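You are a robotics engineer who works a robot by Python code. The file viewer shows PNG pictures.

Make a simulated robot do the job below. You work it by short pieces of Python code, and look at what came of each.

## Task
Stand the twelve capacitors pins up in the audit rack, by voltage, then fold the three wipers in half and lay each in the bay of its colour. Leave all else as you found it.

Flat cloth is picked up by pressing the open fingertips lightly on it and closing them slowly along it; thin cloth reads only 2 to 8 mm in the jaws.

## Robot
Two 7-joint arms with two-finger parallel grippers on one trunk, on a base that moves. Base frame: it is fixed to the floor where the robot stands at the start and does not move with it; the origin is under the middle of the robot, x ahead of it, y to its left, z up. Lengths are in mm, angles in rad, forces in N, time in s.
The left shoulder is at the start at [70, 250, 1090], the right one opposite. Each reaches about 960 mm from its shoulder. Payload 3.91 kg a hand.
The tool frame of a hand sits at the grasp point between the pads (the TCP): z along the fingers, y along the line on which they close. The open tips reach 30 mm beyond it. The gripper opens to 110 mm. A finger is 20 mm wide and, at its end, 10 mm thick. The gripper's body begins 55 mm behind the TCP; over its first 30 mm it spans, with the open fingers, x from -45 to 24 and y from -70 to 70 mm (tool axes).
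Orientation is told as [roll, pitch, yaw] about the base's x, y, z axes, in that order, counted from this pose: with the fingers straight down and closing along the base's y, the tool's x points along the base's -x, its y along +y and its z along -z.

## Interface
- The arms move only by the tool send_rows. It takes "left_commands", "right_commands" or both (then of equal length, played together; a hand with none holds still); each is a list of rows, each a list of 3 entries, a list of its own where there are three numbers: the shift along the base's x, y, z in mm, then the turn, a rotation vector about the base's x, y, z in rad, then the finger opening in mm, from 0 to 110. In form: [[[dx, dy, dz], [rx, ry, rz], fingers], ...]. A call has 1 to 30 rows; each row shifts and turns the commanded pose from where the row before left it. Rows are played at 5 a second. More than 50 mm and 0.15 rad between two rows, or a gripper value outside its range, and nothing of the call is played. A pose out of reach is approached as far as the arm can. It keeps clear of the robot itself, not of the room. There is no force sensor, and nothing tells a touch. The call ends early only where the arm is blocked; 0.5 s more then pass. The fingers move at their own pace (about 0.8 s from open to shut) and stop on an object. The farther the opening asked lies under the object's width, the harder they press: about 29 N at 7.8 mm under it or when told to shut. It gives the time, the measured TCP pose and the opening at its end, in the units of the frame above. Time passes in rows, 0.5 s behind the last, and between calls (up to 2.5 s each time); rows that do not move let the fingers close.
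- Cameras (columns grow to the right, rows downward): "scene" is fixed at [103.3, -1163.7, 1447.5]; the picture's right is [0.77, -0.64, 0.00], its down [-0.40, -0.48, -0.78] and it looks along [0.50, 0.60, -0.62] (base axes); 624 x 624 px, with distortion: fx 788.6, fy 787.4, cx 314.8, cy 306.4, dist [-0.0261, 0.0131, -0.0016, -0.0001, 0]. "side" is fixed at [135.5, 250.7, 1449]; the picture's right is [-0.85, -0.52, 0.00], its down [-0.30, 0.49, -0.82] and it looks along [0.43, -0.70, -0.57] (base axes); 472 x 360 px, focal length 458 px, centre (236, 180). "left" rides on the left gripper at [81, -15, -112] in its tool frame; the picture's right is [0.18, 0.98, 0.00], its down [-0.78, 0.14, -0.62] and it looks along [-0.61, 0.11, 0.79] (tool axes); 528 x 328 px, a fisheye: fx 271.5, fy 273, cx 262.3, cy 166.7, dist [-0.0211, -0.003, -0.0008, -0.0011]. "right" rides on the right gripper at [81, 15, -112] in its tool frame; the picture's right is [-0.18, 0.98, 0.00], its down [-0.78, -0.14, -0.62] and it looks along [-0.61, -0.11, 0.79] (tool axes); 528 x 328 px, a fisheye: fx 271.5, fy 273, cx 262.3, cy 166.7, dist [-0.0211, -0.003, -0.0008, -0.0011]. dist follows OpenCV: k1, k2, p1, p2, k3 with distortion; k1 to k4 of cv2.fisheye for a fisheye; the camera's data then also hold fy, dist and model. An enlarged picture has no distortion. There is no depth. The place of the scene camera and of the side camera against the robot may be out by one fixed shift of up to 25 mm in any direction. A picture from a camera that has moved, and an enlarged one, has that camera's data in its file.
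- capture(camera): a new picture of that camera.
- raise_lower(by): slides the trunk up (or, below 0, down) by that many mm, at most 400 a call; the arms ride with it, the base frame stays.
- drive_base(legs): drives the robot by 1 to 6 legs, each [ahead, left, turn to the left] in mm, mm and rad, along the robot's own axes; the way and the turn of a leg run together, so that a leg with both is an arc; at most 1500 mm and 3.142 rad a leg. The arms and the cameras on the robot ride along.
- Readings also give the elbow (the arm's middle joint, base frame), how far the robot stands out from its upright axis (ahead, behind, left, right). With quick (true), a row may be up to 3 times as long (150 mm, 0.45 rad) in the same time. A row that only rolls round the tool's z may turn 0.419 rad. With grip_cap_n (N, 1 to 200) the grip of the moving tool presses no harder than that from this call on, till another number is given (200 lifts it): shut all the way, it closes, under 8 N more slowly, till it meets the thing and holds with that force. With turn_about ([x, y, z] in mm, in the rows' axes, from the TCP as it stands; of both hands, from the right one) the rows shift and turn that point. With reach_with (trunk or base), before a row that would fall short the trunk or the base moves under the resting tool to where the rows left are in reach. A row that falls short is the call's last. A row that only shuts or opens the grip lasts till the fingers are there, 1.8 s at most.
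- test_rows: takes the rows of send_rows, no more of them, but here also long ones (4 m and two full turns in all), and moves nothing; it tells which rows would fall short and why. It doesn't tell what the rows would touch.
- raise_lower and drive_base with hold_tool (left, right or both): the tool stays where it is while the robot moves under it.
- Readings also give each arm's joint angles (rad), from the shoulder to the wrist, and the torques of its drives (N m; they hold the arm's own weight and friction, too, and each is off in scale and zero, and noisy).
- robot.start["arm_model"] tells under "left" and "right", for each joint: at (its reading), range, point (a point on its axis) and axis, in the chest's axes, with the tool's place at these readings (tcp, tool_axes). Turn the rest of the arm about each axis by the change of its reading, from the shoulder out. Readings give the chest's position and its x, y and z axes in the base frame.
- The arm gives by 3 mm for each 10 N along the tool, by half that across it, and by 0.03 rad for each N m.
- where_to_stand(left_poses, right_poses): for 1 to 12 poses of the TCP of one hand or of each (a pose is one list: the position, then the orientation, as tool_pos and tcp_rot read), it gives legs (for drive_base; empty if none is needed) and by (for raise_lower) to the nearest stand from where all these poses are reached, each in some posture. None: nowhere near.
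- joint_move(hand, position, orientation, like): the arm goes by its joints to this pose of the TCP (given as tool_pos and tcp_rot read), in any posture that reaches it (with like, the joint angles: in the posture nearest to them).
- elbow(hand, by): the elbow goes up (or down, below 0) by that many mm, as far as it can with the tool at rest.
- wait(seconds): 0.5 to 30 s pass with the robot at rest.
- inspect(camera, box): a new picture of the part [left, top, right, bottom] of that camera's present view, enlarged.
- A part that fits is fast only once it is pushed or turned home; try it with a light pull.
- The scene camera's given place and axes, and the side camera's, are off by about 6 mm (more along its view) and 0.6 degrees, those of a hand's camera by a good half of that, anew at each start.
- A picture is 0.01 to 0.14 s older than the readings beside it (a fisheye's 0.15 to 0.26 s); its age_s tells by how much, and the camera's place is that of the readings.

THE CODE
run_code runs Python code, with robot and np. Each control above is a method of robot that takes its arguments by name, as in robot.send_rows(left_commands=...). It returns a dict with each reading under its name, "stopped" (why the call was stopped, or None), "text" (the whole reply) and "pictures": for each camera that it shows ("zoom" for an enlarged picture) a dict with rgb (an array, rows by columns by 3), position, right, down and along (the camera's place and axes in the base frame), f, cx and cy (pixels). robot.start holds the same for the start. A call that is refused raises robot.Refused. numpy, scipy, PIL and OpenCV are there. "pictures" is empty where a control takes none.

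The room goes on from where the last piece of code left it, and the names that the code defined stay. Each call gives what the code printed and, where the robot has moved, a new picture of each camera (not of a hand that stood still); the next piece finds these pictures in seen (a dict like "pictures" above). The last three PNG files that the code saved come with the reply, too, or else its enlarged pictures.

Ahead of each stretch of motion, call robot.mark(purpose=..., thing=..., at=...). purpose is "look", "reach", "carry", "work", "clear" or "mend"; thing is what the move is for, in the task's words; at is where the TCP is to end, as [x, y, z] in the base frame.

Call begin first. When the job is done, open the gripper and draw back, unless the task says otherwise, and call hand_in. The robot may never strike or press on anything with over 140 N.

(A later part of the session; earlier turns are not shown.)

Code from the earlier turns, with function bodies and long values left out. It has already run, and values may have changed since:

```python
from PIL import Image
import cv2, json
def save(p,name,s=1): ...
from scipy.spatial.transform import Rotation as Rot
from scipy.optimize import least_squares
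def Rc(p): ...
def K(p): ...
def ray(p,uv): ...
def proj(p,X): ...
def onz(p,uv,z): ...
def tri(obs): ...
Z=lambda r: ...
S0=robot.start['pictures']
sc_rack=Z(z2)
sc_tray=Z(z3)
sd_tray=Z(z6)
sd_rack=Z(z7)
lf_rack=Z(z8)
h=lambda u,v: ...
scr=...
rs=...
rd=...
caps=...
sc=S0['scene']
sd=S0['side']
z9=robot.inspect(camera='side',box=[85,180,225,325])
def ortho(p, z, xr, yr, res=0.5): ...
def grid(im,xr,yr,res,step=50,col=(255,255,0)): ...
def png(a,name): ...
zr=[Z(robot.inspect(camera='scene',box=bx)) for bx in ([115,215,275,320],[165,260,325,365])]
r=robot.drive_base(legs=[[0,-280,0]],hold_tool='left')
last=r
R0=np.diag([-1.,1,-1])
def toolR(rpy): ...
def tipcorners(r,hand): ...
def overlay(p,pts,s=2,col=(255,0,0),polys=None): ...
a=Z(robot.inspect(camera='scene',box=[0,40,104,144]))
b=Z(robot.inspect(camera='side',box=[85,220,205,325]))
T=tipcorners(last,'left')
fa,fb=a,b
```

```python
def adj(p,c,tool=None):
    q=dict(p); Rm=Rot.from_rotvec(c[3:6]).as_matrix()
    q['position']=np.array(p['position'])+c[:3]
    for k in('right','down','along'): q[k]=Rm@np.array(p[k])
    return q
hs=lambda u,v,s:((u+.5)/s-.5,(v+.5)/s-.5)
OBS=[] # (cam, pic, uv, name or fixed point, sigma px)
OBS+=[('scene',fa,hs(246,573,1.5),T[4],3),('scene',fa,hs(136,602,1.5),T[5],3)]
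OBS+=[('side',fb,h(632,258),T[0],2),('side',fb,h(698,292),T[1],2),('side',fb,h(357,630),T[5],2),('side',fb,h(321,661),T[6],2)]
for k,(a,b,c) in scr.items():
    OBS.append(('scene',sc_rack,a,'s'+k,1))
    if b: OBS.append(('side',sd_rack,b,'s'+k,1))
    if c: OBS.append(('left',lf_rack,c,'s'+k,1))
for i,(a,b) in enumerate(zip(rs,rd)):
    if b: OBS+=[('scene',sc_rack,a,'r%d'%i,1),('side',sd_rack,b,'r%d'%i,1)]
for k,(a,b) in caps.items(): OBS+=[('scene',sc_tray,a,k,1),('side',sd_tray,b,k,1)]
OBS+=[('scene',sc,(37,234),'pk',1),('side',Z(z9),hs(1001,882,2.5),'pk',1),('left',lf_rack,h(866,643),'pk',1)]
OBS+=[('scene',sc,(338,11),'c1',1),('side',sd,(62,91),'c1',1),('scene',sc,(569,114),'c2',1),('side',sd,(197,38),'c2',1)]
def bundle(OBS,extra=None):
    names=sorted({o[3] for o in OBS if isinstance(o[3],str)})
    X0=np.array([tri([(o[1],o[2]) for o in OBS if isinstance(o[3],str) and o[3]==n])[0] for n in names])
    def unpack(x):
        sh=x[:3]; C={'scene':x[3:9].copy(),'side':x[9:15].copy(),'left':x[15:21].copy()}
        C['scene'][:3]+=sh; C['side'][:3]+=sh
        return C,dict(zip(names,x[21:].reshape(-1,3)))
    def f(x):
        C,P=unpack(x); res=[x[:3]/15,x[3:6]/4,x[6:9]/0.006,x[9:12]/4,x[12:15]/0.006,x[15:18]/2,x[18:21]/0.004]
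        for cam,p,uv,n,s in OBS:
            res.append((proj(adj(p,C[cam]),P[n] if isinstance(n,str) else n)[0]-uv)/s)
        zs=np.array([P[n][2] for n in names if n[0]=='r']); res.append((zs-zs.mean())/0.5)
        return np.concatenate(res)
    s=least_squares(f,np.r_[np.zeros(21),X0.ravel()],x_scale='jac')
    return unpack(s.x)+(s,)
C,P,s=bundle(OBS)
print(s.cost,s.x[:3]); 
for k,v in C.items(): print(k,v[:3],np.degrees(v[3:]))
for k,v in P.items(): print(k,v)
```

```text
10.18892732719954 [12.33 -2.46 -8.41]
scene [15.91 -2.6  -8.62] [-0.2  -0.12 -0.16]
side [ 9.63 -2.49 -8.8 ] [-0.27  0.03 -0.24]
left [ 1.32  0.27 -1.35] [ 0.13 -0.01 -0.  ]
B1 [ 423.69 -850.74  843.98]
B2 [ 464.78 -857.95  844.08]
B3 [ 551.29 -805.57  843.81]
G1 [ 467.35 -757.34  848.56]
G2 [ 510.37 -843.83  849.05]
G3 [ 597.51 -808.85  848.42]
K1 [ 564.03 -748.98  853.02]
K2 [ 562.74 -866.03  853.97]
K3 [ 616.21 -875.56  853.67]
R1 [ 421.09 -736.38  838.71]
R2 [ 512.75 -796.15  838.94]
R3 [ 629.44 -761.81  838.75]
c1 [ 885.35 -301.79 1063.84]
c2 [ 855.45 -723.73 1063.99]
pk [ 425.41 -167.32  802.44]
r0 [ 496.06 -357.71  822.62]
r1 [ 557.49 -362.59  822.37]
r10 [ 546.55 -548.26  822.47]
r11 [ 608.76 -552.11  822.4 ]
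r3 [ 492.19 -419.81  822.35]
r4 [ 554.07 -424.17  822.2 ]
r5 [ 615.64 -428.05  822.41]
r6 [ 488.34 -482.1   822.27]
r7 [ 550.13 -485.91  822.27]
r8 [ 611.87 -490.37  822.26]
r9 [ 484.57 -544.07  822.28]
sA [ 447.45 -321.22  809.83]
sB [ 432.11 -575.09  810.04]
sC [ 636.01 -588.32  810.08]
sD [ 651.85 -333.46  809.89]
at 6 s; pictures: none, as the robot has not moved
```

```python
CMD={}
def sync(r,hands=('left','right')):
    for hd in hands:
        CMD[hd]=dict(p=np.array(r[hd+'_tool_pos'],float),R=Rot.from_euler('xyz',r[hd+'_tcp_rot']),w=float(np.clip(r[hd+'_width'],0,110)))
sync(last)
def curve(pts,rad=30):
    pts=[np.array(p,float) for p in pts]; out=[pts[0]]
    for i in range(1,len(pts)-1):
        a,b,c=pts[i-1],pts[i],pts[i+1]; la=np.linalg.norm(b-a); lc=np.linalg.norm(c-b)
        rr=rad[i-1] if hasattr(rad,'__len__') else rad
        ra=min(rr,la*(0.5 if i>1 else 1)); rc=min(rr,lc*(0.5 if i<len(pts)-2 else 1))
        s=b+(a-b)/la*ra; e=b+(c-b)/lc*rc
        for t in np.linspace(0,1,12): out.append((1-t)**2*s+2*t*(1-t)*b+t*t*e)
    out.append(pts[-1]); return np.array(out)
def profile(L,vmax,acc,dec=None,nmin=1):
    dec=dec or acc
    n=max(1,nmin)
    while True:
        k=np.arange(n); v=np.minimum(vmax,np.minimum(acc*(k+0.75),dec*(n-k-0.25)))
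        if v.sum()>=L: return np.cumsum(v)/v.sum()
        n+=1
def plan(hand,wps,rpy=None,w=None,vmax=45,acc=16,dec=None,rad=30,wspan=(0,1),rspan=(0,1),start=None,nmin=1):
    c=start or CMD[hand]
    cv=curve([c['p']]+list(wps),rad); sl=np.r_[0,np.cumsum(np.linalg.norm(np.diff(cv,axis=0),axis=1))]
    R1=c['R'] if rpy is None else (rpy if isinstance(rpy,Rot) else Rot.from_euler('xyz',rpy))
    rv=(R1*c['R'].inv()).as_rotvec(); w1=c['w'] if w is None else w
    while True:
        u=profile(sl[-1],vmax,acc,dec,nmin)
        fr=np.clip((u-rspan[0])/(rspan[1]-rspan[0]),0,1)
        if np.max(np.diff(np.r_[0,fr]))*np.linalg.norm(rv)<0.14: break
        nmin=len(u)+1
    out=[]
    for ui,f in zip(u,fr):
        p=np.array([np.interp(ui*sl[-1],sl,cv[:,j]) for j in range(3)])
        fw=np.clip((ui-wspan[0])/(wspan[1]-wspan[0]),0,1)
        out.append(dict(p=p,R=Rot.from_rotvec(rv*f)*c['R'],w=c['w']+(w1-c['w'])*fw))
    return out
def rows_of(hand,poses):
    c=CMD[hand]; rows=[]
    for q in poses:
        rows.append([(q['p']-c['p']).tolist(),(q['R']*c['R'].inv()).as_rotvec().tolist(),float(np.clip(q['w'],0,110))]); c=q
    return rows
def play(right=None,left=None,quiet=False,**kw):
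    global last
    a={}
    if right: a['right_commands']=rows_of('right',right)
    if left: a['left_commands']=rows_of('left',left)
    r=robot.send_rows(**a,**kw); last=r
    for hd,ps in(('right',right),('left',left)):
        if ps:
            CMD[hd]=dict(ps[-1])
            if not quiet or r['stopped']: print(hd,'t',r['time'],'n',len(ps),'cmd',CMD[hd]['p'],'pos',r[hd+'_tool_pos'],'rot',r[hd+'_tcp_rot'],'w',r[hd+'_width'],'stopped',r['stopped'])
    if r['stopped']: print(r['text']); raise RuntimeError('stopped')
    return r
def test(right=None,left=None):
    a={}
    if right: a['right_commands']=rows_of('right',right)
    if left: a['left_commands']=rows_of('left',left)
    return robot.test_rows(**a)['text']
tgt=np.array([564,-749,915.])
ps=plan('right',[[400,-850,950],tgt],rpy=[0,0,0],w=52,rad=150)
t=test(ps); print(len(ps),t)
if 'every row' in t:
    robot.mark(purpose='reach',thing='450 V capacitor',at=tgt.tolist())
    r=play(ps); print(r['text'])
```

```text
15 every row is in reach
right t 10.6 n 15 cmd [ 564. -749.  915.] pos [563.4, -746.1, 917.4] rot [-0.001, -0.001, -0.004] w 52.0 stopped None
time: 10.6
left_tool_pos: [494.2, -84.5, 965.6]
left_tcp_rot: [0.0, 0.001, -0.005]
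left_width: 109.9
left_joint angles: [1.246, 0.74, -0.974, 2.07, 1.527, -2.009, 1.246]
left_joint torques: [21.82, 2.6, 8.52, 0.01, 0.07, -0.12, -0.09]
left_elbow: [366.6, 228.1, 1001.5]
right_tool_pos: [563.4, -746.1, 917.4]
right_tcp_rot: [-0.001, -0.001, -0.004]
right_width: 52.0
right_joint angles: [1.717, -0.389, 1.705, 1.707, 1.452, 1.473, 1.834]
right_joint torques: [24.24, 0.64, -8.97, -1.5, 0.01, -0.08, 0.06]
right_elbow: [443.6, -394.9, 1140.2]
right joints allow a turn about the tool's z of: [1.047, -4.887]
trunk travel left (down, up): [-524.0, 416.0]
robot x, y, heading: [-1.7, -277.5, -0.003]
stands out: [613.0, 290.0, 591.0, 522.0]
chest position: [3.7, -277.2, 1088.8]
chest axes: [[1.0, -0.005, -0.0041], [0.005, 1.0, -0.0006], [0.0041, 0.0005, 1.0]]
at 11 s; pictures: scene, right, side
```

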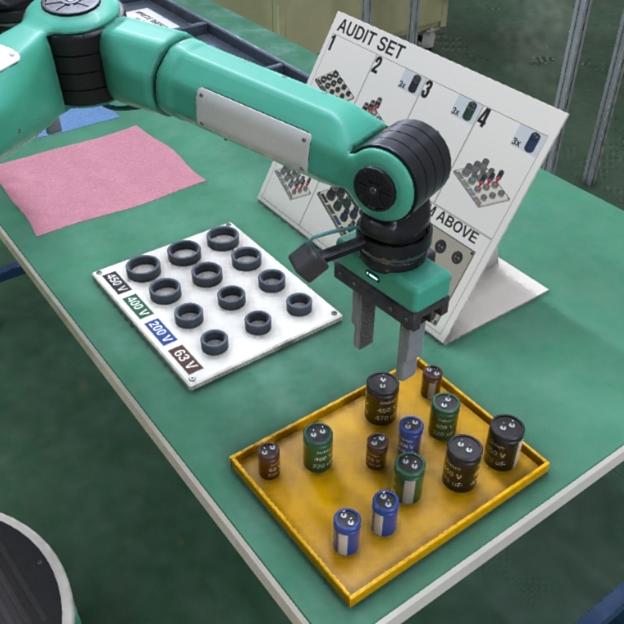

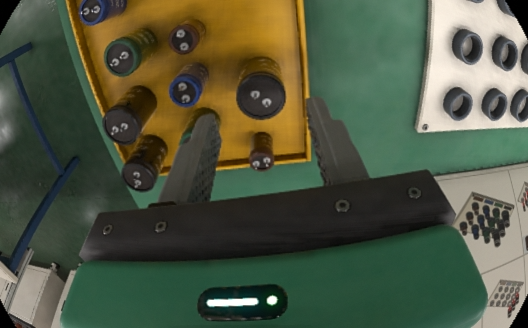

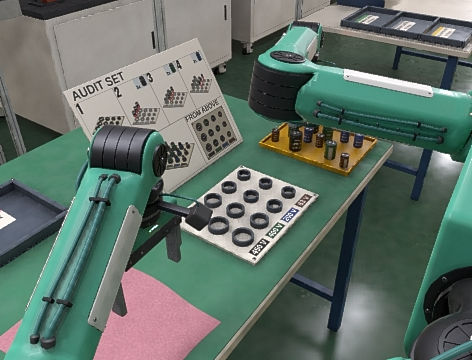

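```python
c=robot.capture(camera='right'); print(c['text']); 
rp=c['pictures']['right']; print({a:b for a,b in rp.items() if a!='rgb'})
a=Z(robot.inspect(camera='right',box=[165,10,365,210])); b=Z(robot.inspect(camera='scene',box=[335,305,455,425]))
print({k:v for k,v in a.items() if k!='rgb'})
T=tipcorners(last,'right')
tops=np.array([P[k] for k in caps]); rg=np.array([P[k] for k in P if k[0] in 'rs'])
png(overlay(a,np.r_[T,tops],2),'a.png'); png(overlay(adj(b,C['scene']),np.r_[T,tops],1.5),'b.png'); png(overlay(rp,np.r_[T,tops,rg],2.5),'c.png')
ra1,sb1,rp1,st1=a,b,rp,last
```

```text
taken
{'position': array([ 481.7, -732.8, 1026.9]), 'right': array([ 0.18,  0.98, -0.  ]), 'down': array([ 0.77, -0.14,  0.62]), 'along': array([ 0.61, -0.11, -0.79]), 'f': 271.5, 'cx': 262.3, 'cy': 166.7, 'fy': 273.0, 'dist': array([-0.02, -0.  , -0.  , -0.  ]), 'model': 'fisheye', 'age_s': 0.224}
{'position': array([ 481.7, -732.8, 1026.9]), 'right': array([ 0.18,  0.98, -0.  ]), 'down': array([ 0.77, -0.14,  0.62]), 'along': array([ 0.61, -0.11, -0.79]), 'f': 592.7, 'cx': 255.8, 'cy': 420.2, 'age_s': 0.224}
at 11 s; pictures: a.png, b.png, c.png
```

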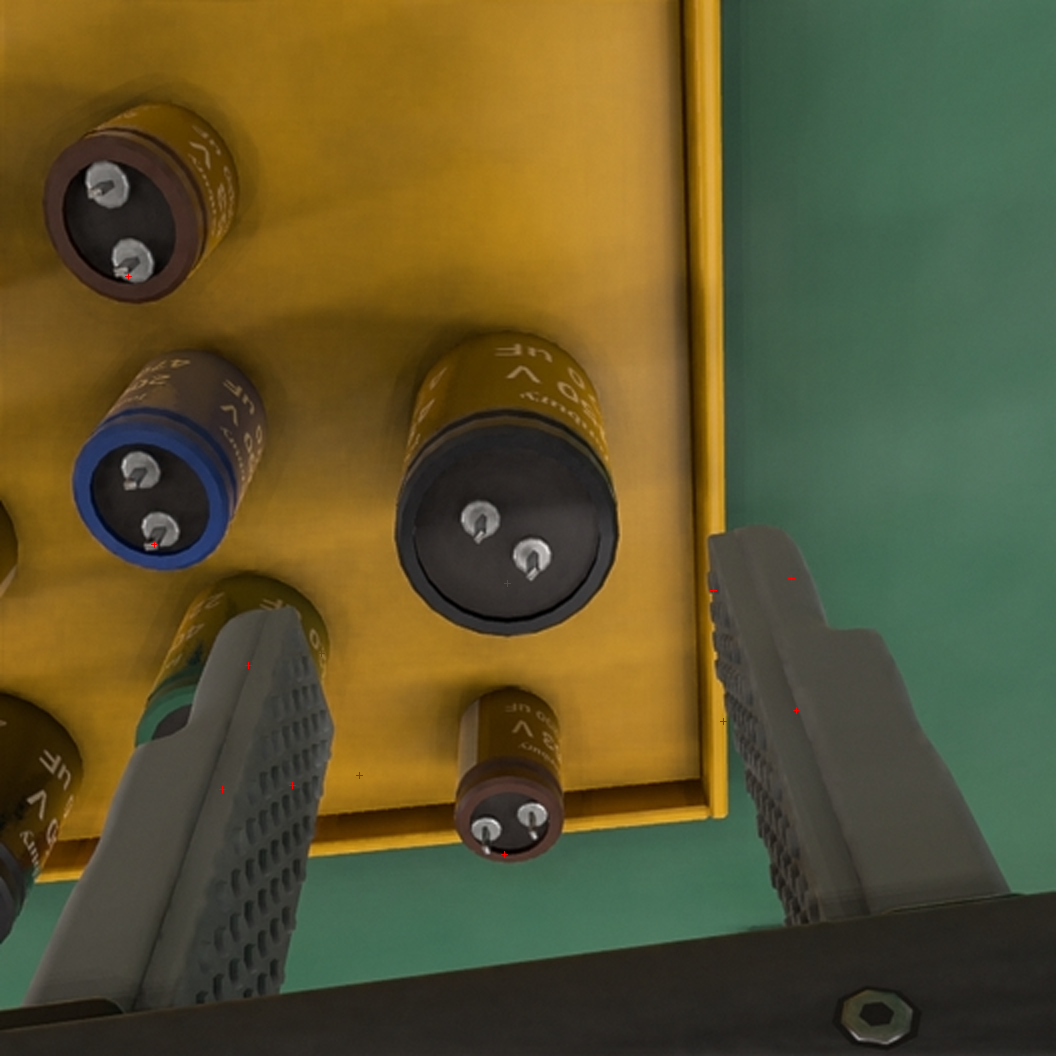

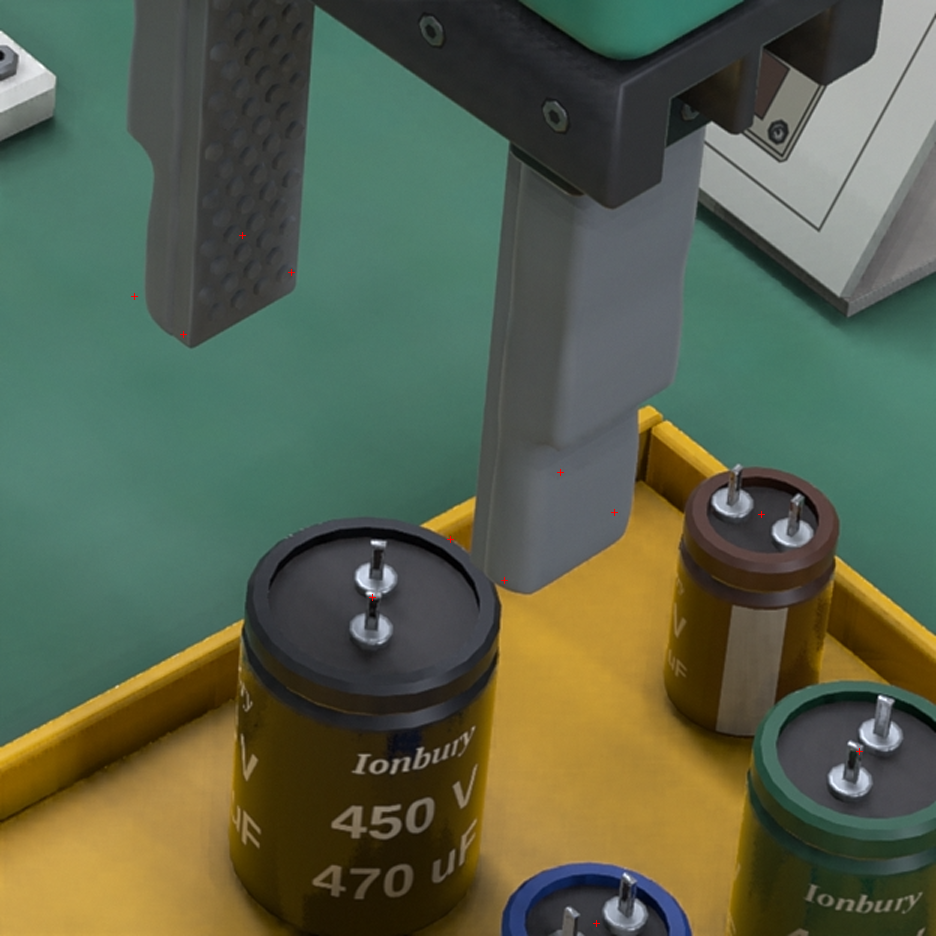

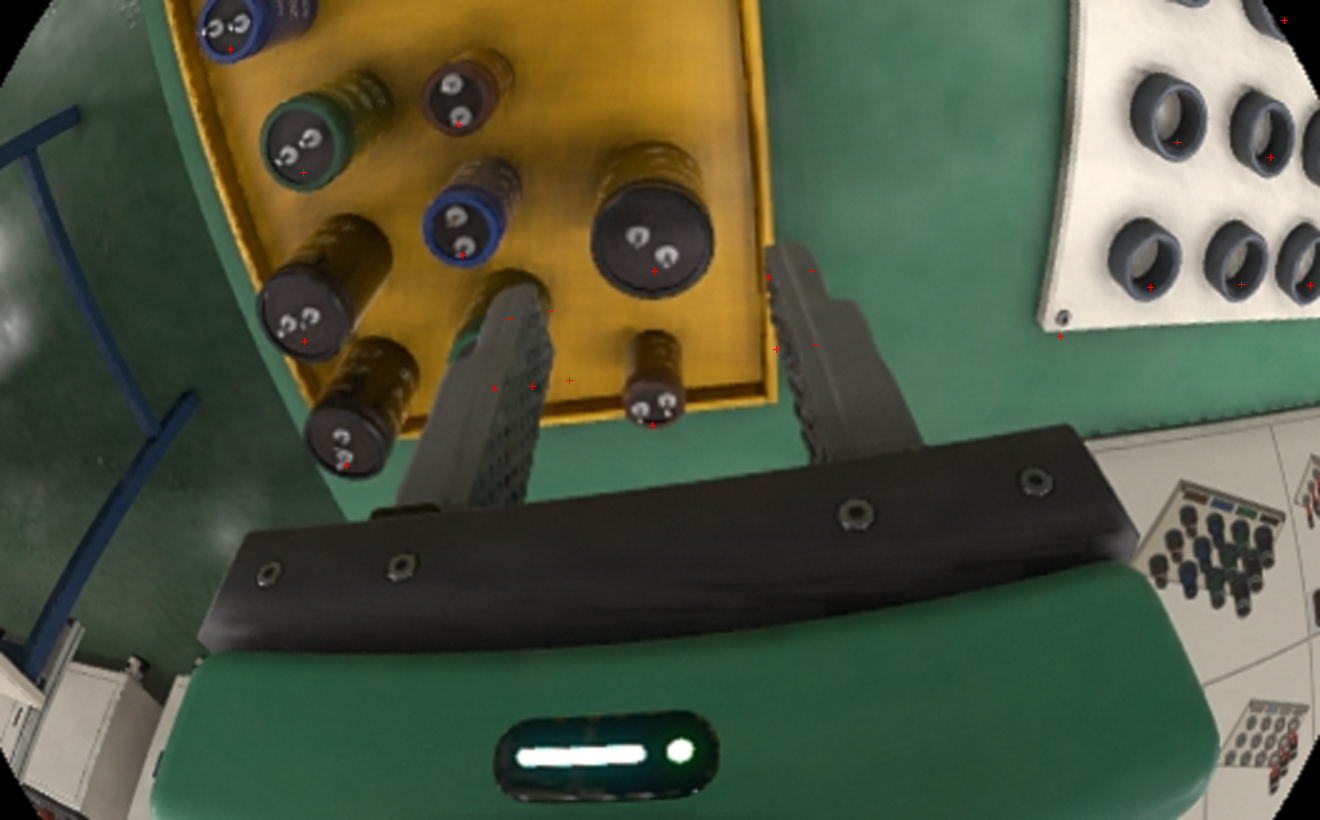

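```python
print(c.keys())
np.set_printoptions(precision=4)
def camR_nom(hand):
    p=S0[hand]; R=toolR(robot.start[hand+'_tcp_rot']); return Rc(p)@R, R.T@(p['position']-np.array(robot.start[hand+'_tool_pos']))
print(camR_nom('right'),camR_nom('left'))
R=toolR(last['right_tcp_rot']); print(Rc(rp)@R,R.T@(rp['position']-np.array(last['right_tool_pos'])))
w=robot.wait(seconds=0.5); print(w['text'])
c=robot.capture(camera='right'); rp=c['pictures']['right']
R=toolR(w['right_tcp_rot']); print(Rc(rp)@R,R.T@(rp['position']-np.array(w['right_tool_pos'])))
np.set_printoptions(precision=2)
```

```text
dict_keys(['stopped', 'text', 'taken', 'pictures'])
(array([[-0.1786,  0.9839, -0.0011],
       [-0.7753, -0.1415, -0.6156],
       [-0.6058, -0.1091,  0.7881]]), array([  81.0248,   13.4   , -112.3382])) (array([[ 0.18  ,  0.9837,  0.0013],
       [-0.7733,  0.1423, -0.6179],
       [-0.608 ,  0.1103,  0.7863]]), array([  80.4185,  -16.3569, -111.5922]))
[[-0.1763  0.9843  0.0011]
 [-0.7761 -0.1383 -0.6154]
 [-0.6055 -0.1093  0.7883]] [  81.643    12.8635 -109.5946]
time: 11.1
left_tool_pos: [494.2, -84.5, 965.5]
left_tcp_rot: [0.0, 0.001, -0.005]
left_width: 109.9
left_joint angles: [1.246, 0.74, -0.974, 2.07, 1.527, -2.009, 1.246]
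left_joint torques: [21.57, 2.47, 9.17, 0.5, 0.06, -0.12, -0.12]
left_elbow: [366.6, 228.1, 1001.5]
right_tool_pos: [563.4, -746.1, 917.2]
right_tcp_rot: [-0.001, -0.001, -0.002]
right_width: 52.0
right_joint angles: [1.716, -0.389, 1.705, 1.707, 1.454, 1.473, 1.834]
right_joint torques: [24.19, 0.31, -9.45, -1.6, -0.08, -0.02, 0.08]
right_elbow: [443.6, -394.9, 1140.2]
trunk travel left (down, up): [-524.0, 416.0]
robot x, y, heading: [-1.7, -277.5, -0.003]
stands out: [613.0, 290.0, 591.0, 522.0]
chest position: [3.8, -277.2, 1088.8]
chest axes: [[1.0, -0.005, -0.0041], [0.005, 1.0, -0.0005], [0.0041, 0.0005, 1.0]]
[[-0.1781  0.9841  0.0011]
 [-0.776  -0.1398 -0.6152]
 [-0.6051 -0.1104  0.7884]] [  81.6167   12.927  -109.5947]
at 11 s; pictures: scene, side
```

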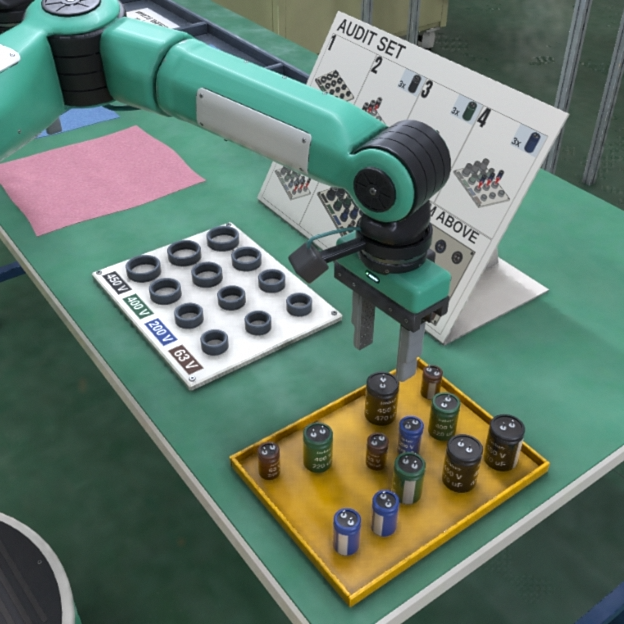

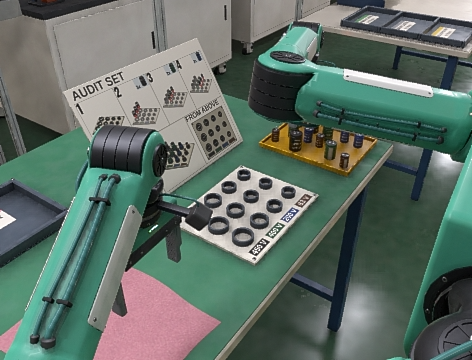

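```python
def nomcam(hand):
    s=1 if hand=='right' else -1
    al=np.array([-0.6055,-0.1096*s,0.7883]); al/=np.linalg.norm(al)
    ri=np.array([al[1],-al[0],0]); ri/=np.linalg.norm(ri)
    return np.array([ri,np.cross(al,ri),al]),np.array([81,15*s,-112.])
print(nomcam('right'),nomcam('left'))
def toolpose(p,hand):
    A,t=nomcam(hand); M=Rc(p).T@A; U,_,Vt=np.linalg.svd(M); R=U@Vt
    return np.array(p['position'])-R@t,R
def adjh(p,c,hand):
    Pp,R=toolpose(p,hand); return adj(p,np.r_[R@c[:3],R@c[3:6]])
def tips(p,hand,w):
    Pp,R=toolpose(p,hand)
    return np.array([Pp+R@np.array([sx*10,sy*(w/2+t),30]) for sy in(-1,1) for (sx,t) in[(-1,0),(1,0),(1,10),(-1,10)]])
print(toolpose(rp1,'right'))
T=tips(rp1,'right',52.0)
TR0=tips(S0['right'],'right',110.0)
O2=list(OBS)
O2+=[('right',ra1,h(709,535),T[5],1.5),('right',ra1,h(297,606),T[1],1.5),('right',ra1,h(333,728),T[0],1.5)]
O2+=[('scene',sb1,hs(191,348,1.5),T[5],1.5),('scene',sb1,hs(295,288,1.5),T[4],1.5)]
O2+=[('right',ra1,h(506,538),'pK1',1),('scene',sb1,hs(373.5,604,1.5),'pK1',1),('right',ra1,h(509,823),'pR3',1),('scene',sb1,hs(762,516.5,1.5),'pR3',1)]
O2+=[('right',ra1,h(120,222.5),'R2',3),('right',ra1,h(150.5,499.5),'B3',3)]
for uv,n in [((299,147),'G2'),((299,320),'K2'),((343,446),'K3'),((226,26),'B2'),((1063,317),'sC'),((1152,261),'r11'),((1176,119),'r10'),((1242,263),'r8'),((1270,136),'r7')]:
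    O2.append(('right',rp1,hs(*uv,2.5),n,0.8))
CAMS=['scene','side','left','right']
def cal(p,cam,C_=None):
    c=(C_ or C)[cam]
    return adjh(p,c,cam) if cam in('left','right') else adj(p,c)
def bundle(OBS):
    names=sorted({o[3] for o in OBS if isinstance(o[3],str)})
    X0=np.array([tri([(o[1],o[2]) for o in OBS if isinstance(o[3],str) and o[3]==n])[0] for n in names])
    def unpack(x):
        C={k:x[3+6*i:9+6*i].copy() for i,k in enumerate(CAMS)}
        C['scene'][:3]+=x[:3]; C['side'][:3]+=x[:3]
        return C,dict(zip(names,x[27:].reshape(-1,3)))
    pri=np.r_[[15]*3,[4]*3,[.007]*3,[4]*3,[.007]*3,[3]*3,[.007]*3,[3]*3,[.007]*3]
    groups={}
    for o in OBS: groups.setdefault(id(o[1]),[]).append(o)
    def f(x):
        C,P=unpack(x); res=[x[:27]/pri]
        for g in groups.values():
            X=np.array([P[o[3]] if isinstance(o[3],str) else o[3] for o in g])
            res.append(((proj(cal(g[0][1],g[0][0],C),X)-np.array([o[2] for o in g]))/np.array([o[4] for o in g])[:,None]).ravel())
        zs=np.array([P[n][2] for n in names if n[0]=='r']); res.append((zs-zs.mean())/0.3)
        return np.concatenate(res)
    s=least_squares(f,np.r_[np.zeros(27),X0.ravel()],x_scale='jac')
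    C,P=unpack(s.x)
    for o in OBS:
        e=proj(cal(o[1],o[0],C),P[o[3]] if isinstance(o[3],str) else o[3])[0]-o[2]
        if np.linalg.norm(e)/o[4]>1.8: print('  big',o[0],o[3],e)
    return C,P,s
C,P,s=bundle(O2)
print(s.cost,s.x[:3]); 
for k,v in C.items(): print(k,v[:3],np.degrees(v[3:]))
for k,v in P.items(): print(k,v)
```

```text
(array([[-0.18,  0.98,  0.  ],
       [-0.78, -0.14, -0.62],
       [-0.61, -0.11,  0.79]]), array([  81.,   15., -112.])) (array([[ 0.18,  0.98,  0.  ],
       [-0.78,  0.14, -0.62],
       [-0.61,  0.11,  0.79]]), array([  81.,  -15., -112.]))
(array([ 562.75, -748.2 ,  914.99]), array([[-1.,  0.,  0.],
       [ 0.,  1., -0.],
       [-0., -0., -1.]]))
  big right [ 552.83 -722.24  884.93] [-4.18 -1.6 ]
  big right [ 572.72 -774.29  885.06] [3.66 1.02]
  big right r11 [0.14 1.57]
35.456687954787846 [11.5  -3.83 -7.7 ]
scene [14.98 -3.47 -8.46] [-0.16 -0.03 -0.24]
side [ 8.83 -4.46 -7.49] [-0.03 -0.   -0.21]
left [-1.53  0.11  2.09] [-0.26  0.03 -0.02]
right [-5.58 -2.63  2.45] [-0.58 -0.62  0.14]
B1 [ 423.77 -850.11  840.96]
B2 [ 464.89 -857.32  840.97]
B3 [ 551.66 -805.02  840.91]
G1 [ 467.44 -756.66  846.02]
G2 [ 510.39 -843.28  846.05]
G3 [ 597.96 -808.57  845.62]
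K1 [ 564.33 -748.54  850.5 ]
K2 [ 562.98 -865.66  850.74]
K3 [ 616.64 -875.32  850.2 ]
R1 [ 421.05 -735.56  836.26]
R2 [ 513.1  -795.55  836.1 ]
R3 [ 629.89 -761.52  836.1 ]
c1 [ 885.88 -302.46 1062.92]
c2 [ 856.16 -724.35 1062.28]
pK1 [ 564.53 -748.92  849.55]
pR3 [ 631.15 -760.87  834.56]
pk [ 425.39 -166.78  801.83]
r0 [ 496.14 -357.04  821.02]
r1 [ 557.63 -362.05  820.87]
r10 [ 546.39 -548.03  820.78]
r11 [ 608.31 -551.83  820.74]
r3 [ 492.19 -419.12  820.85]
r4 [ 554.14 -423.63  820.76]
r5 [ 615.85 -427.6   820.84]
r6 [ 488.28 -481.41  820.77]
r7 [ 550.06 -485.47  820.74]
r8 [ 611.8  -490.08  820.71]
r9 [ 484.48 -543.41  820.73]
sA [ 447.4  -320.54  808.81]
sB [ 431.98 -574.22  808.21]
sC [ 636.36 -587.78  808.13]
sD [ 652.12 -332.98  808.44]
at 11 s; pictures: none, as the robot has not moved
```

```python
Pp,R=toolpose(rp1,'right'); CMD['right']['p']=Pp.copy(); CMD['right']['R']=Rot.from_matrix(R@R0.T)
print(CMD['right']['R'].as_euler('xyz')*1000)
def hold(hand,w,n=1,start=None):
    c=start or CMD[hand]; return [dict(p=c['p'].copy(),R=c['R'],w=w) for _ in range(n)]
def truth(hand,pr=True):
    p=robot.capture(camera=hand)['pictures'][hand]; Pp,R=toolpose(p,hand)
    if pr: print(hand,'true',Pp,'rpy mrad',Rot.from_matrix(R@R0.T).as_euler('xyz')*1000,'err',Pp-CMD[hand]['p'])
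    return p,Pp,R
g=np.array([564.4,-748.7,857.])
robot.mark(purpose='reach',thing='450 V capacitor',at=g.tolist())
ps=plan('right',[g],rpy=[0,0,0],vmax=25,acc=12,dec=8)
play(ps)
play(hold('right',29))
p,Pp,R=truth('right')
a=Z(robot.inspect(camera='right',box=[165,40,365,240])); b=Z(robot.inspect(camera='scene',box=[325,325,445,445]))
```

```text
[-2.06 -0.78 -2.13]
right t 12.3 n 5 cmd [ 564.4 -748.7  857. ] pos [563.6, -747.1, 857.7] rot [-0.001, -0.001, -0.002] w 52.0 stopped None
right t 13.2 n 1 cmd [ 564.4 -748.7  857. ] pos [565.5, -748.0, 858.7] rot [-0.002, 0.001, -0.002] w 34.0 stopped None
right true [ 565.34 -749.38  859.25] rpy mrad [-1.12 -0.41 -0.68] err [ 0.94 -0.68  2.25]
at 13 s; pictures: scene, right, side, 036_zoom.png, 037_zoom.png
```

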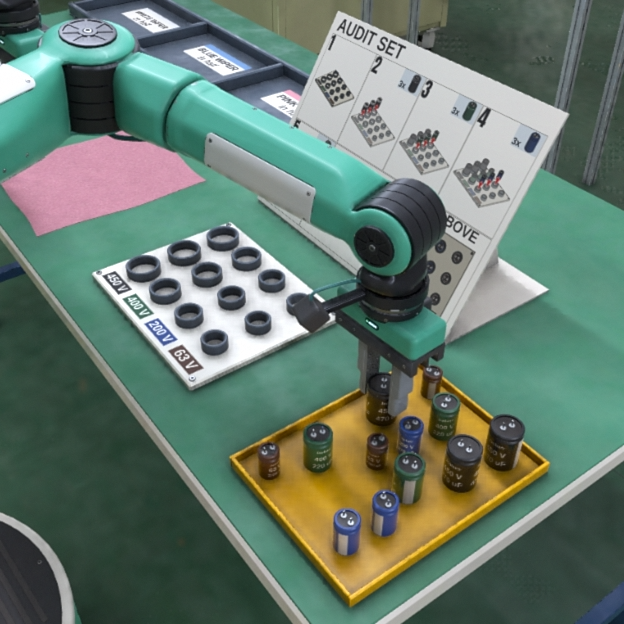

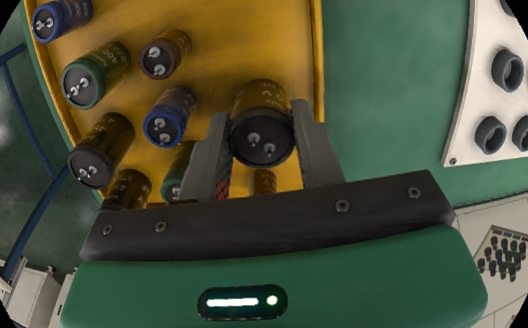

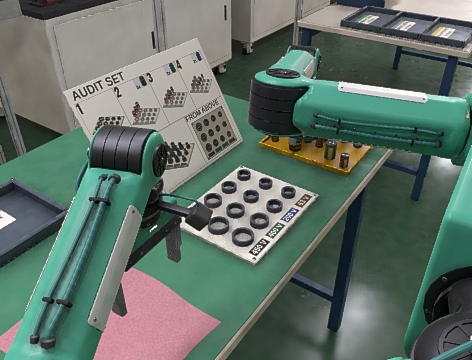

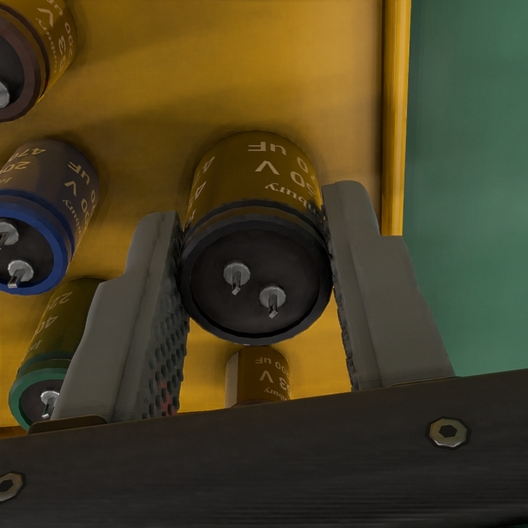

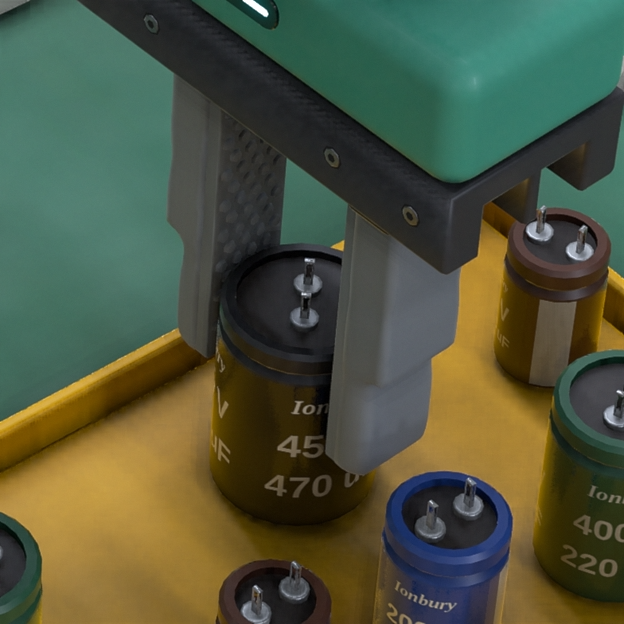

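```python
G1pics=(p,a,b)
ring={i:P['r%d'%i].copy() for i in range(12) if i!=2}
ij=np.array([[i%3,i//3,1] for i in ring]); co=np.linalg.lstsq(ij,np.array(list(ring.values())),rcond=None)[0]
print(co, np.linalg.norm(co[:2,:2],axis=1))
ring={i:np.array([i%3,i//3,1])@co for i in range(12)}
t=ring[2]; c0=CMD['right']['p']
ps=plan('right',[[c0[0],c0[1],942],[t[0],t[1],942],[t[0],t[1],893]],rad=[25,35],acc=12,dec=10,vmax=45)
for q in ps: print(q['p'])
tx=test(ps); print(tx)
if 'every row' in tx:
    robot.mark(purpose='carry',thing='450 V capacitor',at=[t[0],t[1],863])
    r=play(ps); print(r['text'])
    p,Pp,R=truth('right')
```

```text
[[  61.81   -4.3    -0.03]
 [  -3.82  -62.06   -0.06]
 [ 496.   -357.25  820.92]] [61.96 62.17]
[ 564.4  -748.7   865.74]
[ 564.4  -748.7   886.13]
[ 564.41 -748.64  918.17]
[ 568.59 -719.68  942.  ]
[ 574.82 -676.43  942.  ]
[ 581.06 -633.18  942.  ]
[ 587.3  -589.93  942.  ]
[ 593.54 -546.68  942.  ]
[ 599.77 -503.43  942.  ]
[ 606.01 -460.18  942.  ]
[ 612.25 -416.94  942.  ]
[ 617.37 -381.46  938.12]
[ 619.48 -366.77  917.22]
[ 619.62 -365.84  900.28]
[ 619.62 -365.84  893.  ]
right hand would fall short: row 7, 8, 9, 10, 11, 12, 13 (row 7: the arm would meet the robot's body; short by 43.0 mm and 0.0 rad; another posture of the arm reaches the last pose; with reach_with the robot looks for a place from which the rows are in reach)
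at 13 s; pictures: scene, side
```

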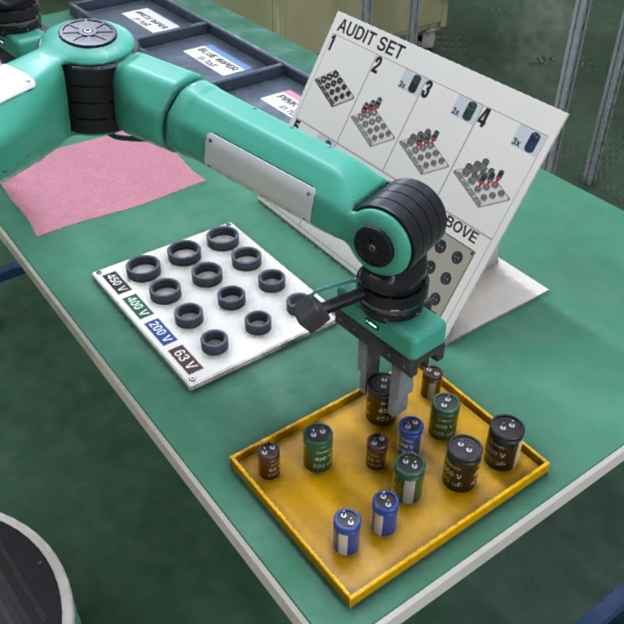

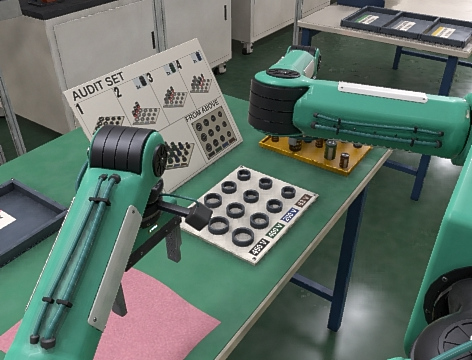

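```python
AM=robot.start['arm_model']
def fk(hand,q,chest=None,allp=False):
    m=AM[hand]; R=np.eye(3); t=np.zeros(3); pts=[]
    for i in range(7):
        ax=np.array(m['axis'][i]); ax=ax/np.linalg.norm(ax); pt=np.array(m['point'][i])
        pts.append(R@pt+t)
        Ri=Rot.from_rotvec(ax*(q[i]-m['at'][i])).as_matrix()
        t=R@(pt-Ri@pt)+t; R=R@Ri
    p=R@np.array(m['tcp'])+t; Rt=R@np.array(m['tool_axes']).T
    cp,ca=chest or (np.array(last['chest position']),np.array(last['chest axes']).T)
    return cp+ca@p, ca@Rt, [cp+ca@x for x in pts]
q0=np.array(last['right_joint angles']); print(q0); print(fk('right',q0))
def ik(hand,p,Rt,q0,el=None,chest=None,wel=0.01):
    m=AM[hand]; lo,hi=np.array(m['range']).T
    def f(q):
        a,b,pts=fk(hand,q,chest); r=[a-p,Rot.from_matrix(b@Rt.T).as_rotvec()*300]
        r.append((q-q0)*0.3 if el is None else (pts[3]-el)*wel)
        return np.concatenate(r)
    s=least_squares(f,np.clip(q0,lo+1e-3,hi-1e-3),bounds=(lo,hi)); a,b,pts=fk(hand,s.x,chest)
    return s.x,np.linalg.norm(a-p),pts[3]
def family(hand,p,Rt,q,angs,chest=None):
    sh=fk(hand,q,chest)[2][1]; wr=p-Rt[:,2]*190; u=(wr-sh)/np.linalg.norm(wr-sh)
    up=np.array([0,0,1.]); up-=u*(u@up); up/=np.linalg.norm(up); rt=np.cross(u,up)
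    out=[]
    for a in angs:
        el=(sh+wr)/2+300*(np.cos(np.radians(a))*up+np.sin(np.radians(a))*rt)
        q,e,E=ik(hand,p,Rt,q,el,chest); print(a,q,round(e,1),E); out.append(q)
    return out
f1=family('right',np.array([564,-749,942.]),R0,q0,range(-80,101,20))
f2=family('right',np.array([620,-366,942.]),R0,f1[7],range(80,-30,-20))
```

```text
[ 1.64 -0.38  1.75  1.69  1.53  1.41  1.83]
(array([ 561.58, -746.22,  861.52]), array([[-1., -0.,  0.],
       [-0.,  1., -0.],
       [-0., -0., -1.]]), [array([  69.34, -449.83, 1089.51]), array([  68.98, -525.43, 1089.74]), array([ 180.52, -481.53, 1096.63]), array([ 448.03, -397.61, 1109.73]), array([ 497.4 , -505.47, 1091.62]), array([ 561.36, -745.56, 1051.52]), array([ 561.38, -745.75,  996.52])])
-80 [ 1.77 -0.37  1.71  1.68  1.4   1.49  1.85] 0.0 [ 442.83 -399.93 1159.67]
-60 [ 2.02 -0.3   2.04  1.68  1.16  1.23  1.93] 0.0 [ 423.22 -426.58 1248.3 ]
-40 [ 2.23 -0.15  2.33  1.68  0.86  1.    2.09] 0.0 [ 393.06 -479.69 1320.55]
-20 [2.37 0.02 2.57 1.68 0.51 0.84 2.33] 0.0 [ 359.13 -546.4  1364.99]
0 [2.37 0.02 2.57 1.68 0.51 0.84 2.33] 0.0 [ 359.13 -546.41 1365.  ]
20 [2.37 0.02 2.57 1.68 0.51 0.84 2.33] 0.0 [ 359.13 -546.42 1365.  ]
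40 [2.37 0.02 2.57 1.68 0.51 0.84 2.33] 0.0 [ 359.13 -546.44 1365.  ]
60 [2.37 0.02 2.57 1.68 0.51 0.84 2.33] 0.0 [ 359.13 -546.45 1364.99]
80 [2.37 0.02 2.57 1.68 0.51 0.84 2.33] 0.0 [ 359.14 -546.45 1364.99]
100 [2.37 0.02 2.57 1.68 0.51 0.84 2.33] 0.0 [ 359.14 -546.45 1364.98]
80 [ 2.05 -0.4   2.57  1.04  0.82  1.45  2.87] 116.8 [ 408.32 -380.49 1245.43]
60 [ 2.05 -0.4   2.57  1.04  0.82  1.45  2.87] 116.8 [ 408.32 -380.49 1245.44]
40 [ 2.05 -0.4   2.57  1.04  0.82  1.45  2.87] 116.8 [ 408.31 -380.49 1245.45]
20 [ 2.05 -0.4   2.57  1.04  0.82  1.45  2.87] 116.8 [ 408.31 -380.49 1245.46]
0 [ 2.05 -0.4   2.57  1.04  0.82  1.45  2.87] 116.8 [ 408.31 -380.49 1245.46]
-20 [ 2.05 -0.4   2.57  1.04  0.82  1.45  2.87] 116.8 [ 408.31 -380.49 1245.46]
at 13 s; pictures: none, as the robot has not moved
```

```python
cp,ca=np.array(last['chest position']),np.array(last['chest axes']).T
for dz in (150,250):
    ch=(cp+[0,0,dz],ca); print('dz',dz)
    f1=family('right',np.array([564,-749,940.]),R0,q0,range(-80,-281,-25),ch)
    print('rack'); f2=family('right',np.array([620,-366,940.]),R0,f1[-2],range(-255,-170,25),ch)
    print('rack near'); f2=family('right',np.array([496,-357,940.]),R0,f1[-2],range(-255,-170,25),ch)
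    print('R1'); f2=family('right',np.array([421,-735,920.]),R0,f1[-2],range(-255,-170,25),ch)
    print('K3'); f2=family('right',np.array([616,-875,857.]),R0,f1[-2],range(-255,-170,25),ch)
```

```text
dz 150
-80 [ 1.55 -0.35  1.83  1.64  1.61  1.31  1.83] 0.0 [ 452.02 -409.17 1226.3 ]
-105 [ 1.22 -0.36  1.4   1.64  1.89  1.63  1.89] 0.0 [ 429.06 -404.33 1112.82]
-130 [ 0.92 -0.25  1.    1.64  2.21  1.93  2.05] 0.0 [ 388.49 -444.71 1012.06]
-155 [ 0.84 -0.19  0.88  1.64  2.33  2.01  2.12] 0.0 [ 373.18 -465.83  986.06]
-180 [ 0.84 -0.19  0.88  1.64  2.33  2.01  2.12] 0.0 [ 373.16 -465.85  986.04]
-205 [ 0.84 -0.19  0.88  1.64  2.33  2.01  2.12] 0.0 [ 373.16 -465.87  986.03]
-230 [ 0.84 -0.19  0.88  1.64  2.33  2.01  2.12] 0.0 [ 373.16 -465.88  986.03]
-255 [ 0.84 -0.19  0.88  1.64  2.33  2.01  2.12] 0.0 [ 373.18 -465.88  986.05]
-280 [ 0.84 -0.19  0.88  1.64  2.33  2.01  2.12] 0.0 [ 373.2  -465.87  986.08]
rack
-255 [ 0.58 -0.4   0.07  1.53  2.71  2.01  3.  ] 32.4 [ 289.01 -372.33  942.09]
-230 [ 0.58 -0.4   0.07  1.53  2.71  2.01  3.  ] 32.4 [ 289.   -372.33  942.08]
-205 [ 0.58 -0.4   0.07  1.53  2.71  2.01  3.  ] 32.4 [ 288.99 -372.33  942.07]
-180 [ 0.58 -0.4   0.07  1.53  2.71  2.01  3.  ] 32.4 [ 288.99 -372.33  942.07]
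rack near
-255 [ 0.19 -0.4  -0.14  1.98  2.69  2.01  3.  ] 50.7 [ 159.76 -367.96  882.78]
-230 [ 0.19 -0.4  -0.14  1.98  2.69  2.01  3.  ] 50.7 [ 159.75 -367.96  882.77]
-205 [ 0.19 -0.4  -0.14  1.98  2.69  2.01  3.  ] 50.7 [ 159.74 -367.96  882.77]
-180 [ 0.19 -0.4  -0.14  1.98  2.69  2.01  3.  ] 50.7 [ 159.74 -367.96  882.77]
R1
-255 [ 0.74 -0.35  1.06  2.07  2.24  2.01  1.78] 0.0 [ 334.32 -405.33  964.75]
-230 [ 0.74 -0.35  1.06  2.07  2.24  2.01  1.78] 0.0 [ 334.29 -405.33  964.73]
-205 [ 0.74 -0.35  1.06  2.07  2.24  2.01  1.78] 0.0 [ 334.29 -405.32  964.73]
-180 [ 0.74 -0.35  1.06  2.07  2.24  2.01  1.78] 0.0 [ 334.29 -405.31  964.74]
K3
-255 [0.75 0.25 0.65 1.1  2.86 1.84 2.42] 0.0 [ 341.38 -638.85  968.87]
-230 [0.75 0.25 0.65 1.1  2.86 1.84 2.42] 0.0 [ 341.37 -638.83  968.86]
-205 [0.75 0.25 0.65 1.1  2.86 1.84 2.42] 0.0 [ 341.36 -638.82  968.84]
-180 [0.75 0.25 0.65 1.1  2.86 1.84 2.42] 0.0 [ 341.36 -638.81  968.84]
dz 250
-80 [ 1.4  -0.31  1.9   1.54  1.73  1.2   1.85] 0.0 [ 450.08 -424.8  1268.6 ]
-105 [ 1.1  -0.34  1.47  1.54  2.01  1.49  1.95] 0.0 [ 412.29 -412.94 1166.76]
-130 [ 0.81 -0.25  1.06  1.54  2.33  1.75  2.12] 0.0 [ 359.7  -444.55 1076.34]
-155 [ 0.58 -0.07  0.7   1.54  2.71  1.94  2.39] 0.0 [ 302.18 -513.69 1014.28]
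-180 [0.52 0.02 0.58 1.54 2.86 1.98 2.5 ] 0.0 [ 281.8  -546.4  1001.05]
-205 [0.52 0.02 0.58 1.54 2.86 1.98 2.5 ] 0.0 [ 281.8  -546.4  1001.05]
-230 [0.52 0.02 0.58 1.54 2.86 1.98 2.5 ] 0.0 [ 281.81 -546.41 1001.05]
-255 [0.52 0.02 0.58 1.54 2.86 1.98 2.5 ] 0.0 [ 281.82 -546.42 1001.06]
-280 [0.52 0.02 0.58 1.54 2.86 1.98 2.5 ] 0.0 [ 281.83 -546.43 1001.06]
rack
-255 [ 0.5  -0.4   0.12  1.44  2.72  1.91  3.  ] 19.5 [ 264.45 -373.05 1025.06]
-230 [ 0.5  -0.4   0.12  1.44  2.72  1.91  3.  ] 19.5 [ 264.44 -373.05 1025.05]
-205 [ 0.5  -0.4   0.12  1.44  2.72  1.91  3.  ] 19.5 [ 264.43 -373.05 1025.04]
-180 [ 0.5  -0.4   0.12  1.44  2.72  1.91  3.  ] 19.5 [ 264.42 -373.05 1025.04]
rack near
-255 [ 0.17 -0.4  -0.07  1.85  2.72  2.01  3.  ] 22.3 [ 152.44 -369.16  980.47]
-230 [ 0.17 -0.4  -0.07  1.85  2.72  2.01  3.  ] 22.3 [ 152.43 -369.16  980.47]
-205 [ 0.17 -0.4  -0.07  1.85  2.72  2.01  3.  ] 22.3 [ 152.42 -369.16  980.47]
-180 [ 0.17 -0.4  -0.07  1.85  2.72  2.01  3.  ] 22.3 [ 152.42 -369.16  980.47]
R1
-255 [ 0.33 -0.19  0.8   1.94  2.74  2.01  2.21] 0.1 [ 210.56 -463.93  970.11]
-230 [ 0.33 -0.19  0.8   1.94  2.74  2.01  2.21] 0.1 [ 210.55 -463.93  970.1 ]
-205 [ 0.33 -0.19  0.8   1.94  2.74  2.01  2.21] 0.1 [ 210.59 -463.88  970.13]
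-180 [ 0.33 -0.19  0.8   1.94  2.73  2.01  2.21] 0.0 [ 210.69 -463.8   970.18]
K3
-255 [0.71 0.25 0.7  0.89 2.86 1.59 2.44] 0.0 [ 330.25 -639.41 1058.34]
-230 [0.71 0.25 0.7  0.89 2.86 1.59 2.44] 0.0 [ 330.23 -639.39 1058.32]
-205 [0.71 0.25 0.7  0.89 2.86 1.59 2.44] 0.0 [ 330.22 -639.37 1058.3 ]
-180 [0.71 0.25 0.7  0.89 2.86 1.59 2.44] 0.0 [ 330.22 -639.36 1058.29]
at 13 s; pictures: none, as the robot has not moved
```

```python
ch=(cp+[0,0,150],ca)
qE,e,E=ik('right',np.array([590,-400,1000.]),R0,np.array([1.3,0.6,-1.2,1.7,1.5,-1.7,1.4]),np.array([330,-800,1200.]),ch); print(qE,e,E)
def seg(qa,qb,n=11):
    out=[fk('right',qa+(qb-qa)*t,ch) for t in np.linspace(0,1,n)]
    A,B=out[0][0],out[-1][0]; u=(B-A)/np.linalg.norm(B-A)
    dev=[np.linalg.norm(o[0]-(A+u*np.clip((o[0]-A)@u,0,np.linalg.norm(B-A)))) for o in out]
    return out,np.array(dev),min(A[2],B[2])-min(o[0][2] for o in out)
o,d,sk=seg(q0,qE); print('direct',d.max(),sk)
def cost(qM):
    r=[]
    for a,b in((q0,qM),(qM,qE)):
        o,d,sk=seg(a,b,9); r+=list(d/3)+list(np.maximum(d-140,0)*3)+[max(sk-20,0)*5]
        r+=[max(0,x[0][0]-640)*2 for x in o]+[max(0,980-x[0][2])*2 for x in o]+[max(0,940-x[2][3][2])*2 for x in o]+[max(0,x[0][2]-1150)*0.5 for x in o]
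    return np.r_[r,(qM-(q0+qE)/2)*20]
lo,hi=np.array(AM['right']['range']).T
s=least_squares(cost,np.array([0.6,0.2,0.2,1.5,1.5,0,1.6]),bounds=(lo+.05,hi-.05)); qM=s.x; print(qM,s.cost)
for a,b in((q0,qM),(qM,qE)):
    o,d,sk=seg(a,b,7); print('dev',d.max(),'sink',sk)
    for x in o: print(x[0],'dir',x[1][:,2],'elbow',x[2][3],'wrist',x[2][5])
```

```text
[ 1.44  0.57 -1.52  1.7   1.46 -1.56  1.13] 0.010613311051596448 [ 412.97 -725.54 1194.48]
direct 807.0169244261372 0.0
[-0.09  1.15  0.44  0.83  2.81 -1.14  1.48] 6815.022989900699
dev 116.48375781033212 sink 18.766662102175587
[ 561.58 -746.22 1011.52] dir [ 0. -0. -1.] elbow [ 448.03 -397.61 1259.73] wrist [ 561.36 -745.56 1201.52]
[ 539.95 -967.64  992.75] dir [ 0.04 -0.56 -0.83] elbow [ 458.66 -497.82 1151.35] wrist [ 532.05 -861.03 1149.82]
[  498.8  -1134.52  1050.46] dir [ 0.05 -0.94 -0.34] elbow [ 414.55 -598.73 1050.95] wrist [ 488.63 -956.11 1115.  ]
[  492.05 -1208.74  1131.61] dir [ 0.24 -0.95  0.21] elbow [ 328.2  -693.94  985.1 ] wrist [  445.74 -1028.93  1091.3 ]
[  516.92 -1204.72  1165.69] dir [ 0.59 -0.63  0.51] elbow [ 223.65 -777.82  969.91] wrist [  404.56 -1085.53  1069.38]
[  524.72 -1166.44  1134.49] dir [ 0.88 -0.17  0.44] elbow [ 129.41 -845.72 1006.95] wrist [  357.  -1134.8  1051. ]
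[  482.15 -1131.49  1082.04] dir [0.95 0.27 0.15] elbow [  70.51 -894.12 1083.25] wrist [  301.42 -1182.3   1052.75]
dev 114.8354584096313 sink 20.073802822582593
[  482.15 -1131.49  1082.04] dir [0.95 0.27 0.15] elbow [  70.51 -894.12 1083.25] wrist [  301.42 -1182.3   1052.75]
[ 572.1  -974.49 1014.66] dir [ 0.8  0.6 -0. ] elbow [ 118.39 -874.52 1049.69] wrist [  419.47 -1087.66  1014.74]
[ 631.02 -798.96  984.2 ] dir [ 0.51  0.84 -0.16] elbow [ 180.06 -850.5  1033.8 ] wrist [ 533.82 -959.22 1015.38]
[ 649.4  -633.94  979.93] dir [ 0.16  0.91 -0.38] elbow [ 248.44 -822.71 1040.13] wrist [ 618.45 -806.88 1052.29]
[ 635.17 -505.39  985.32] dir [-0.1   0.75 -0.65] elbow [ 315.31 -791.99 1070.35] wrist [ 654.76 -648.47 1108.81]
[ 608.74 -427.44  990.93] dir [-0.17  0.41 -0.9 ] elbow [ 372.51 -759.29 1123.11] wrist [ 640.25 -505.95 1161.07]
[ 589.99 -400.01 1000.  ] dir [ 0.  0. -1.] elbow [ 412.97 -725.54 1194.48] wrist [ 590.01 -400.05 1190.01]
at 13 s; pictures: none, as the robot has not moved
```

```python
t=ring[0]
robot.mark(purpose='carry',thing='450 V capacitor',at=[t[0],t[1],863])
r=robot.raise_lower(by=200); last=r; print(r['text'])
ch=None
qE,e,E=ik('right',np.array([t[0],-380,1040.]),R0,np.array([1.2,0.6,-1.5,1.7,1.5,-1.6,1.4]),np.array([320,-760,1270.])); print(qE,e,E)
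try:
    r=robot.joint_move(hand='right',position=[t[0],-380,1040],orientation=[0,0,0],like=qE.tolist()); last=r; print(r['text'])
except robot.Refused as e: print('refused',e)
```

```text
time: 16.4
left_tool_pos: [495.3, -83.8, 1164.7]
left_tcp_rot: [0.0, 0.002, -0.005]
left_width: 109.9
left_joint angles: [1.244, 0.742, -0.972, 2.072, 1.527, -2.011, 1.248]
left_joint torques: [22.37, 2.02, 8.9, 0.07, 0.07, -0.17, -0.18]
left_elbow: [363.6, 229.1, 1201.1]
right_tool_pos: [564.9, -748.1, 1056.6]
right_tcp_rot: [-0.002, 0.001, 0.004]
right_width: 34.0
right_joint angles: [1.644, -0.379, 1.761, 1.695, 1.525, 1.398, 1.827]
right_joint torques: [25.49, -0.33, -10.03, -0.63, -0.19, 0.06, 0.06]
right_elbow: [446.3, -399.5, 1311.7]
trunk travel left (down, up): [-724.0, 216.0]
robot x, y, heading: [-1.7, -277.5, -0.003]
stands out: [616.0, 290.0, 591.0, 523.0]
chest position: [4.7, -276.9, 1287.8]
chest axes: [[1.0, -0.0051, -0.0045], [0.0051, 1.0, -0.0006], [0.0045, 0.0005, 1.0]]
[ 1.48  0.61 -1.63  1.99  1.46 -1.5   1.38] 0.006836890935808135 [ 407.19 -738.66 1258.4 ]
refused it found no way there; nothing moved
at 16 s; pictures: scene, right, left, side
```

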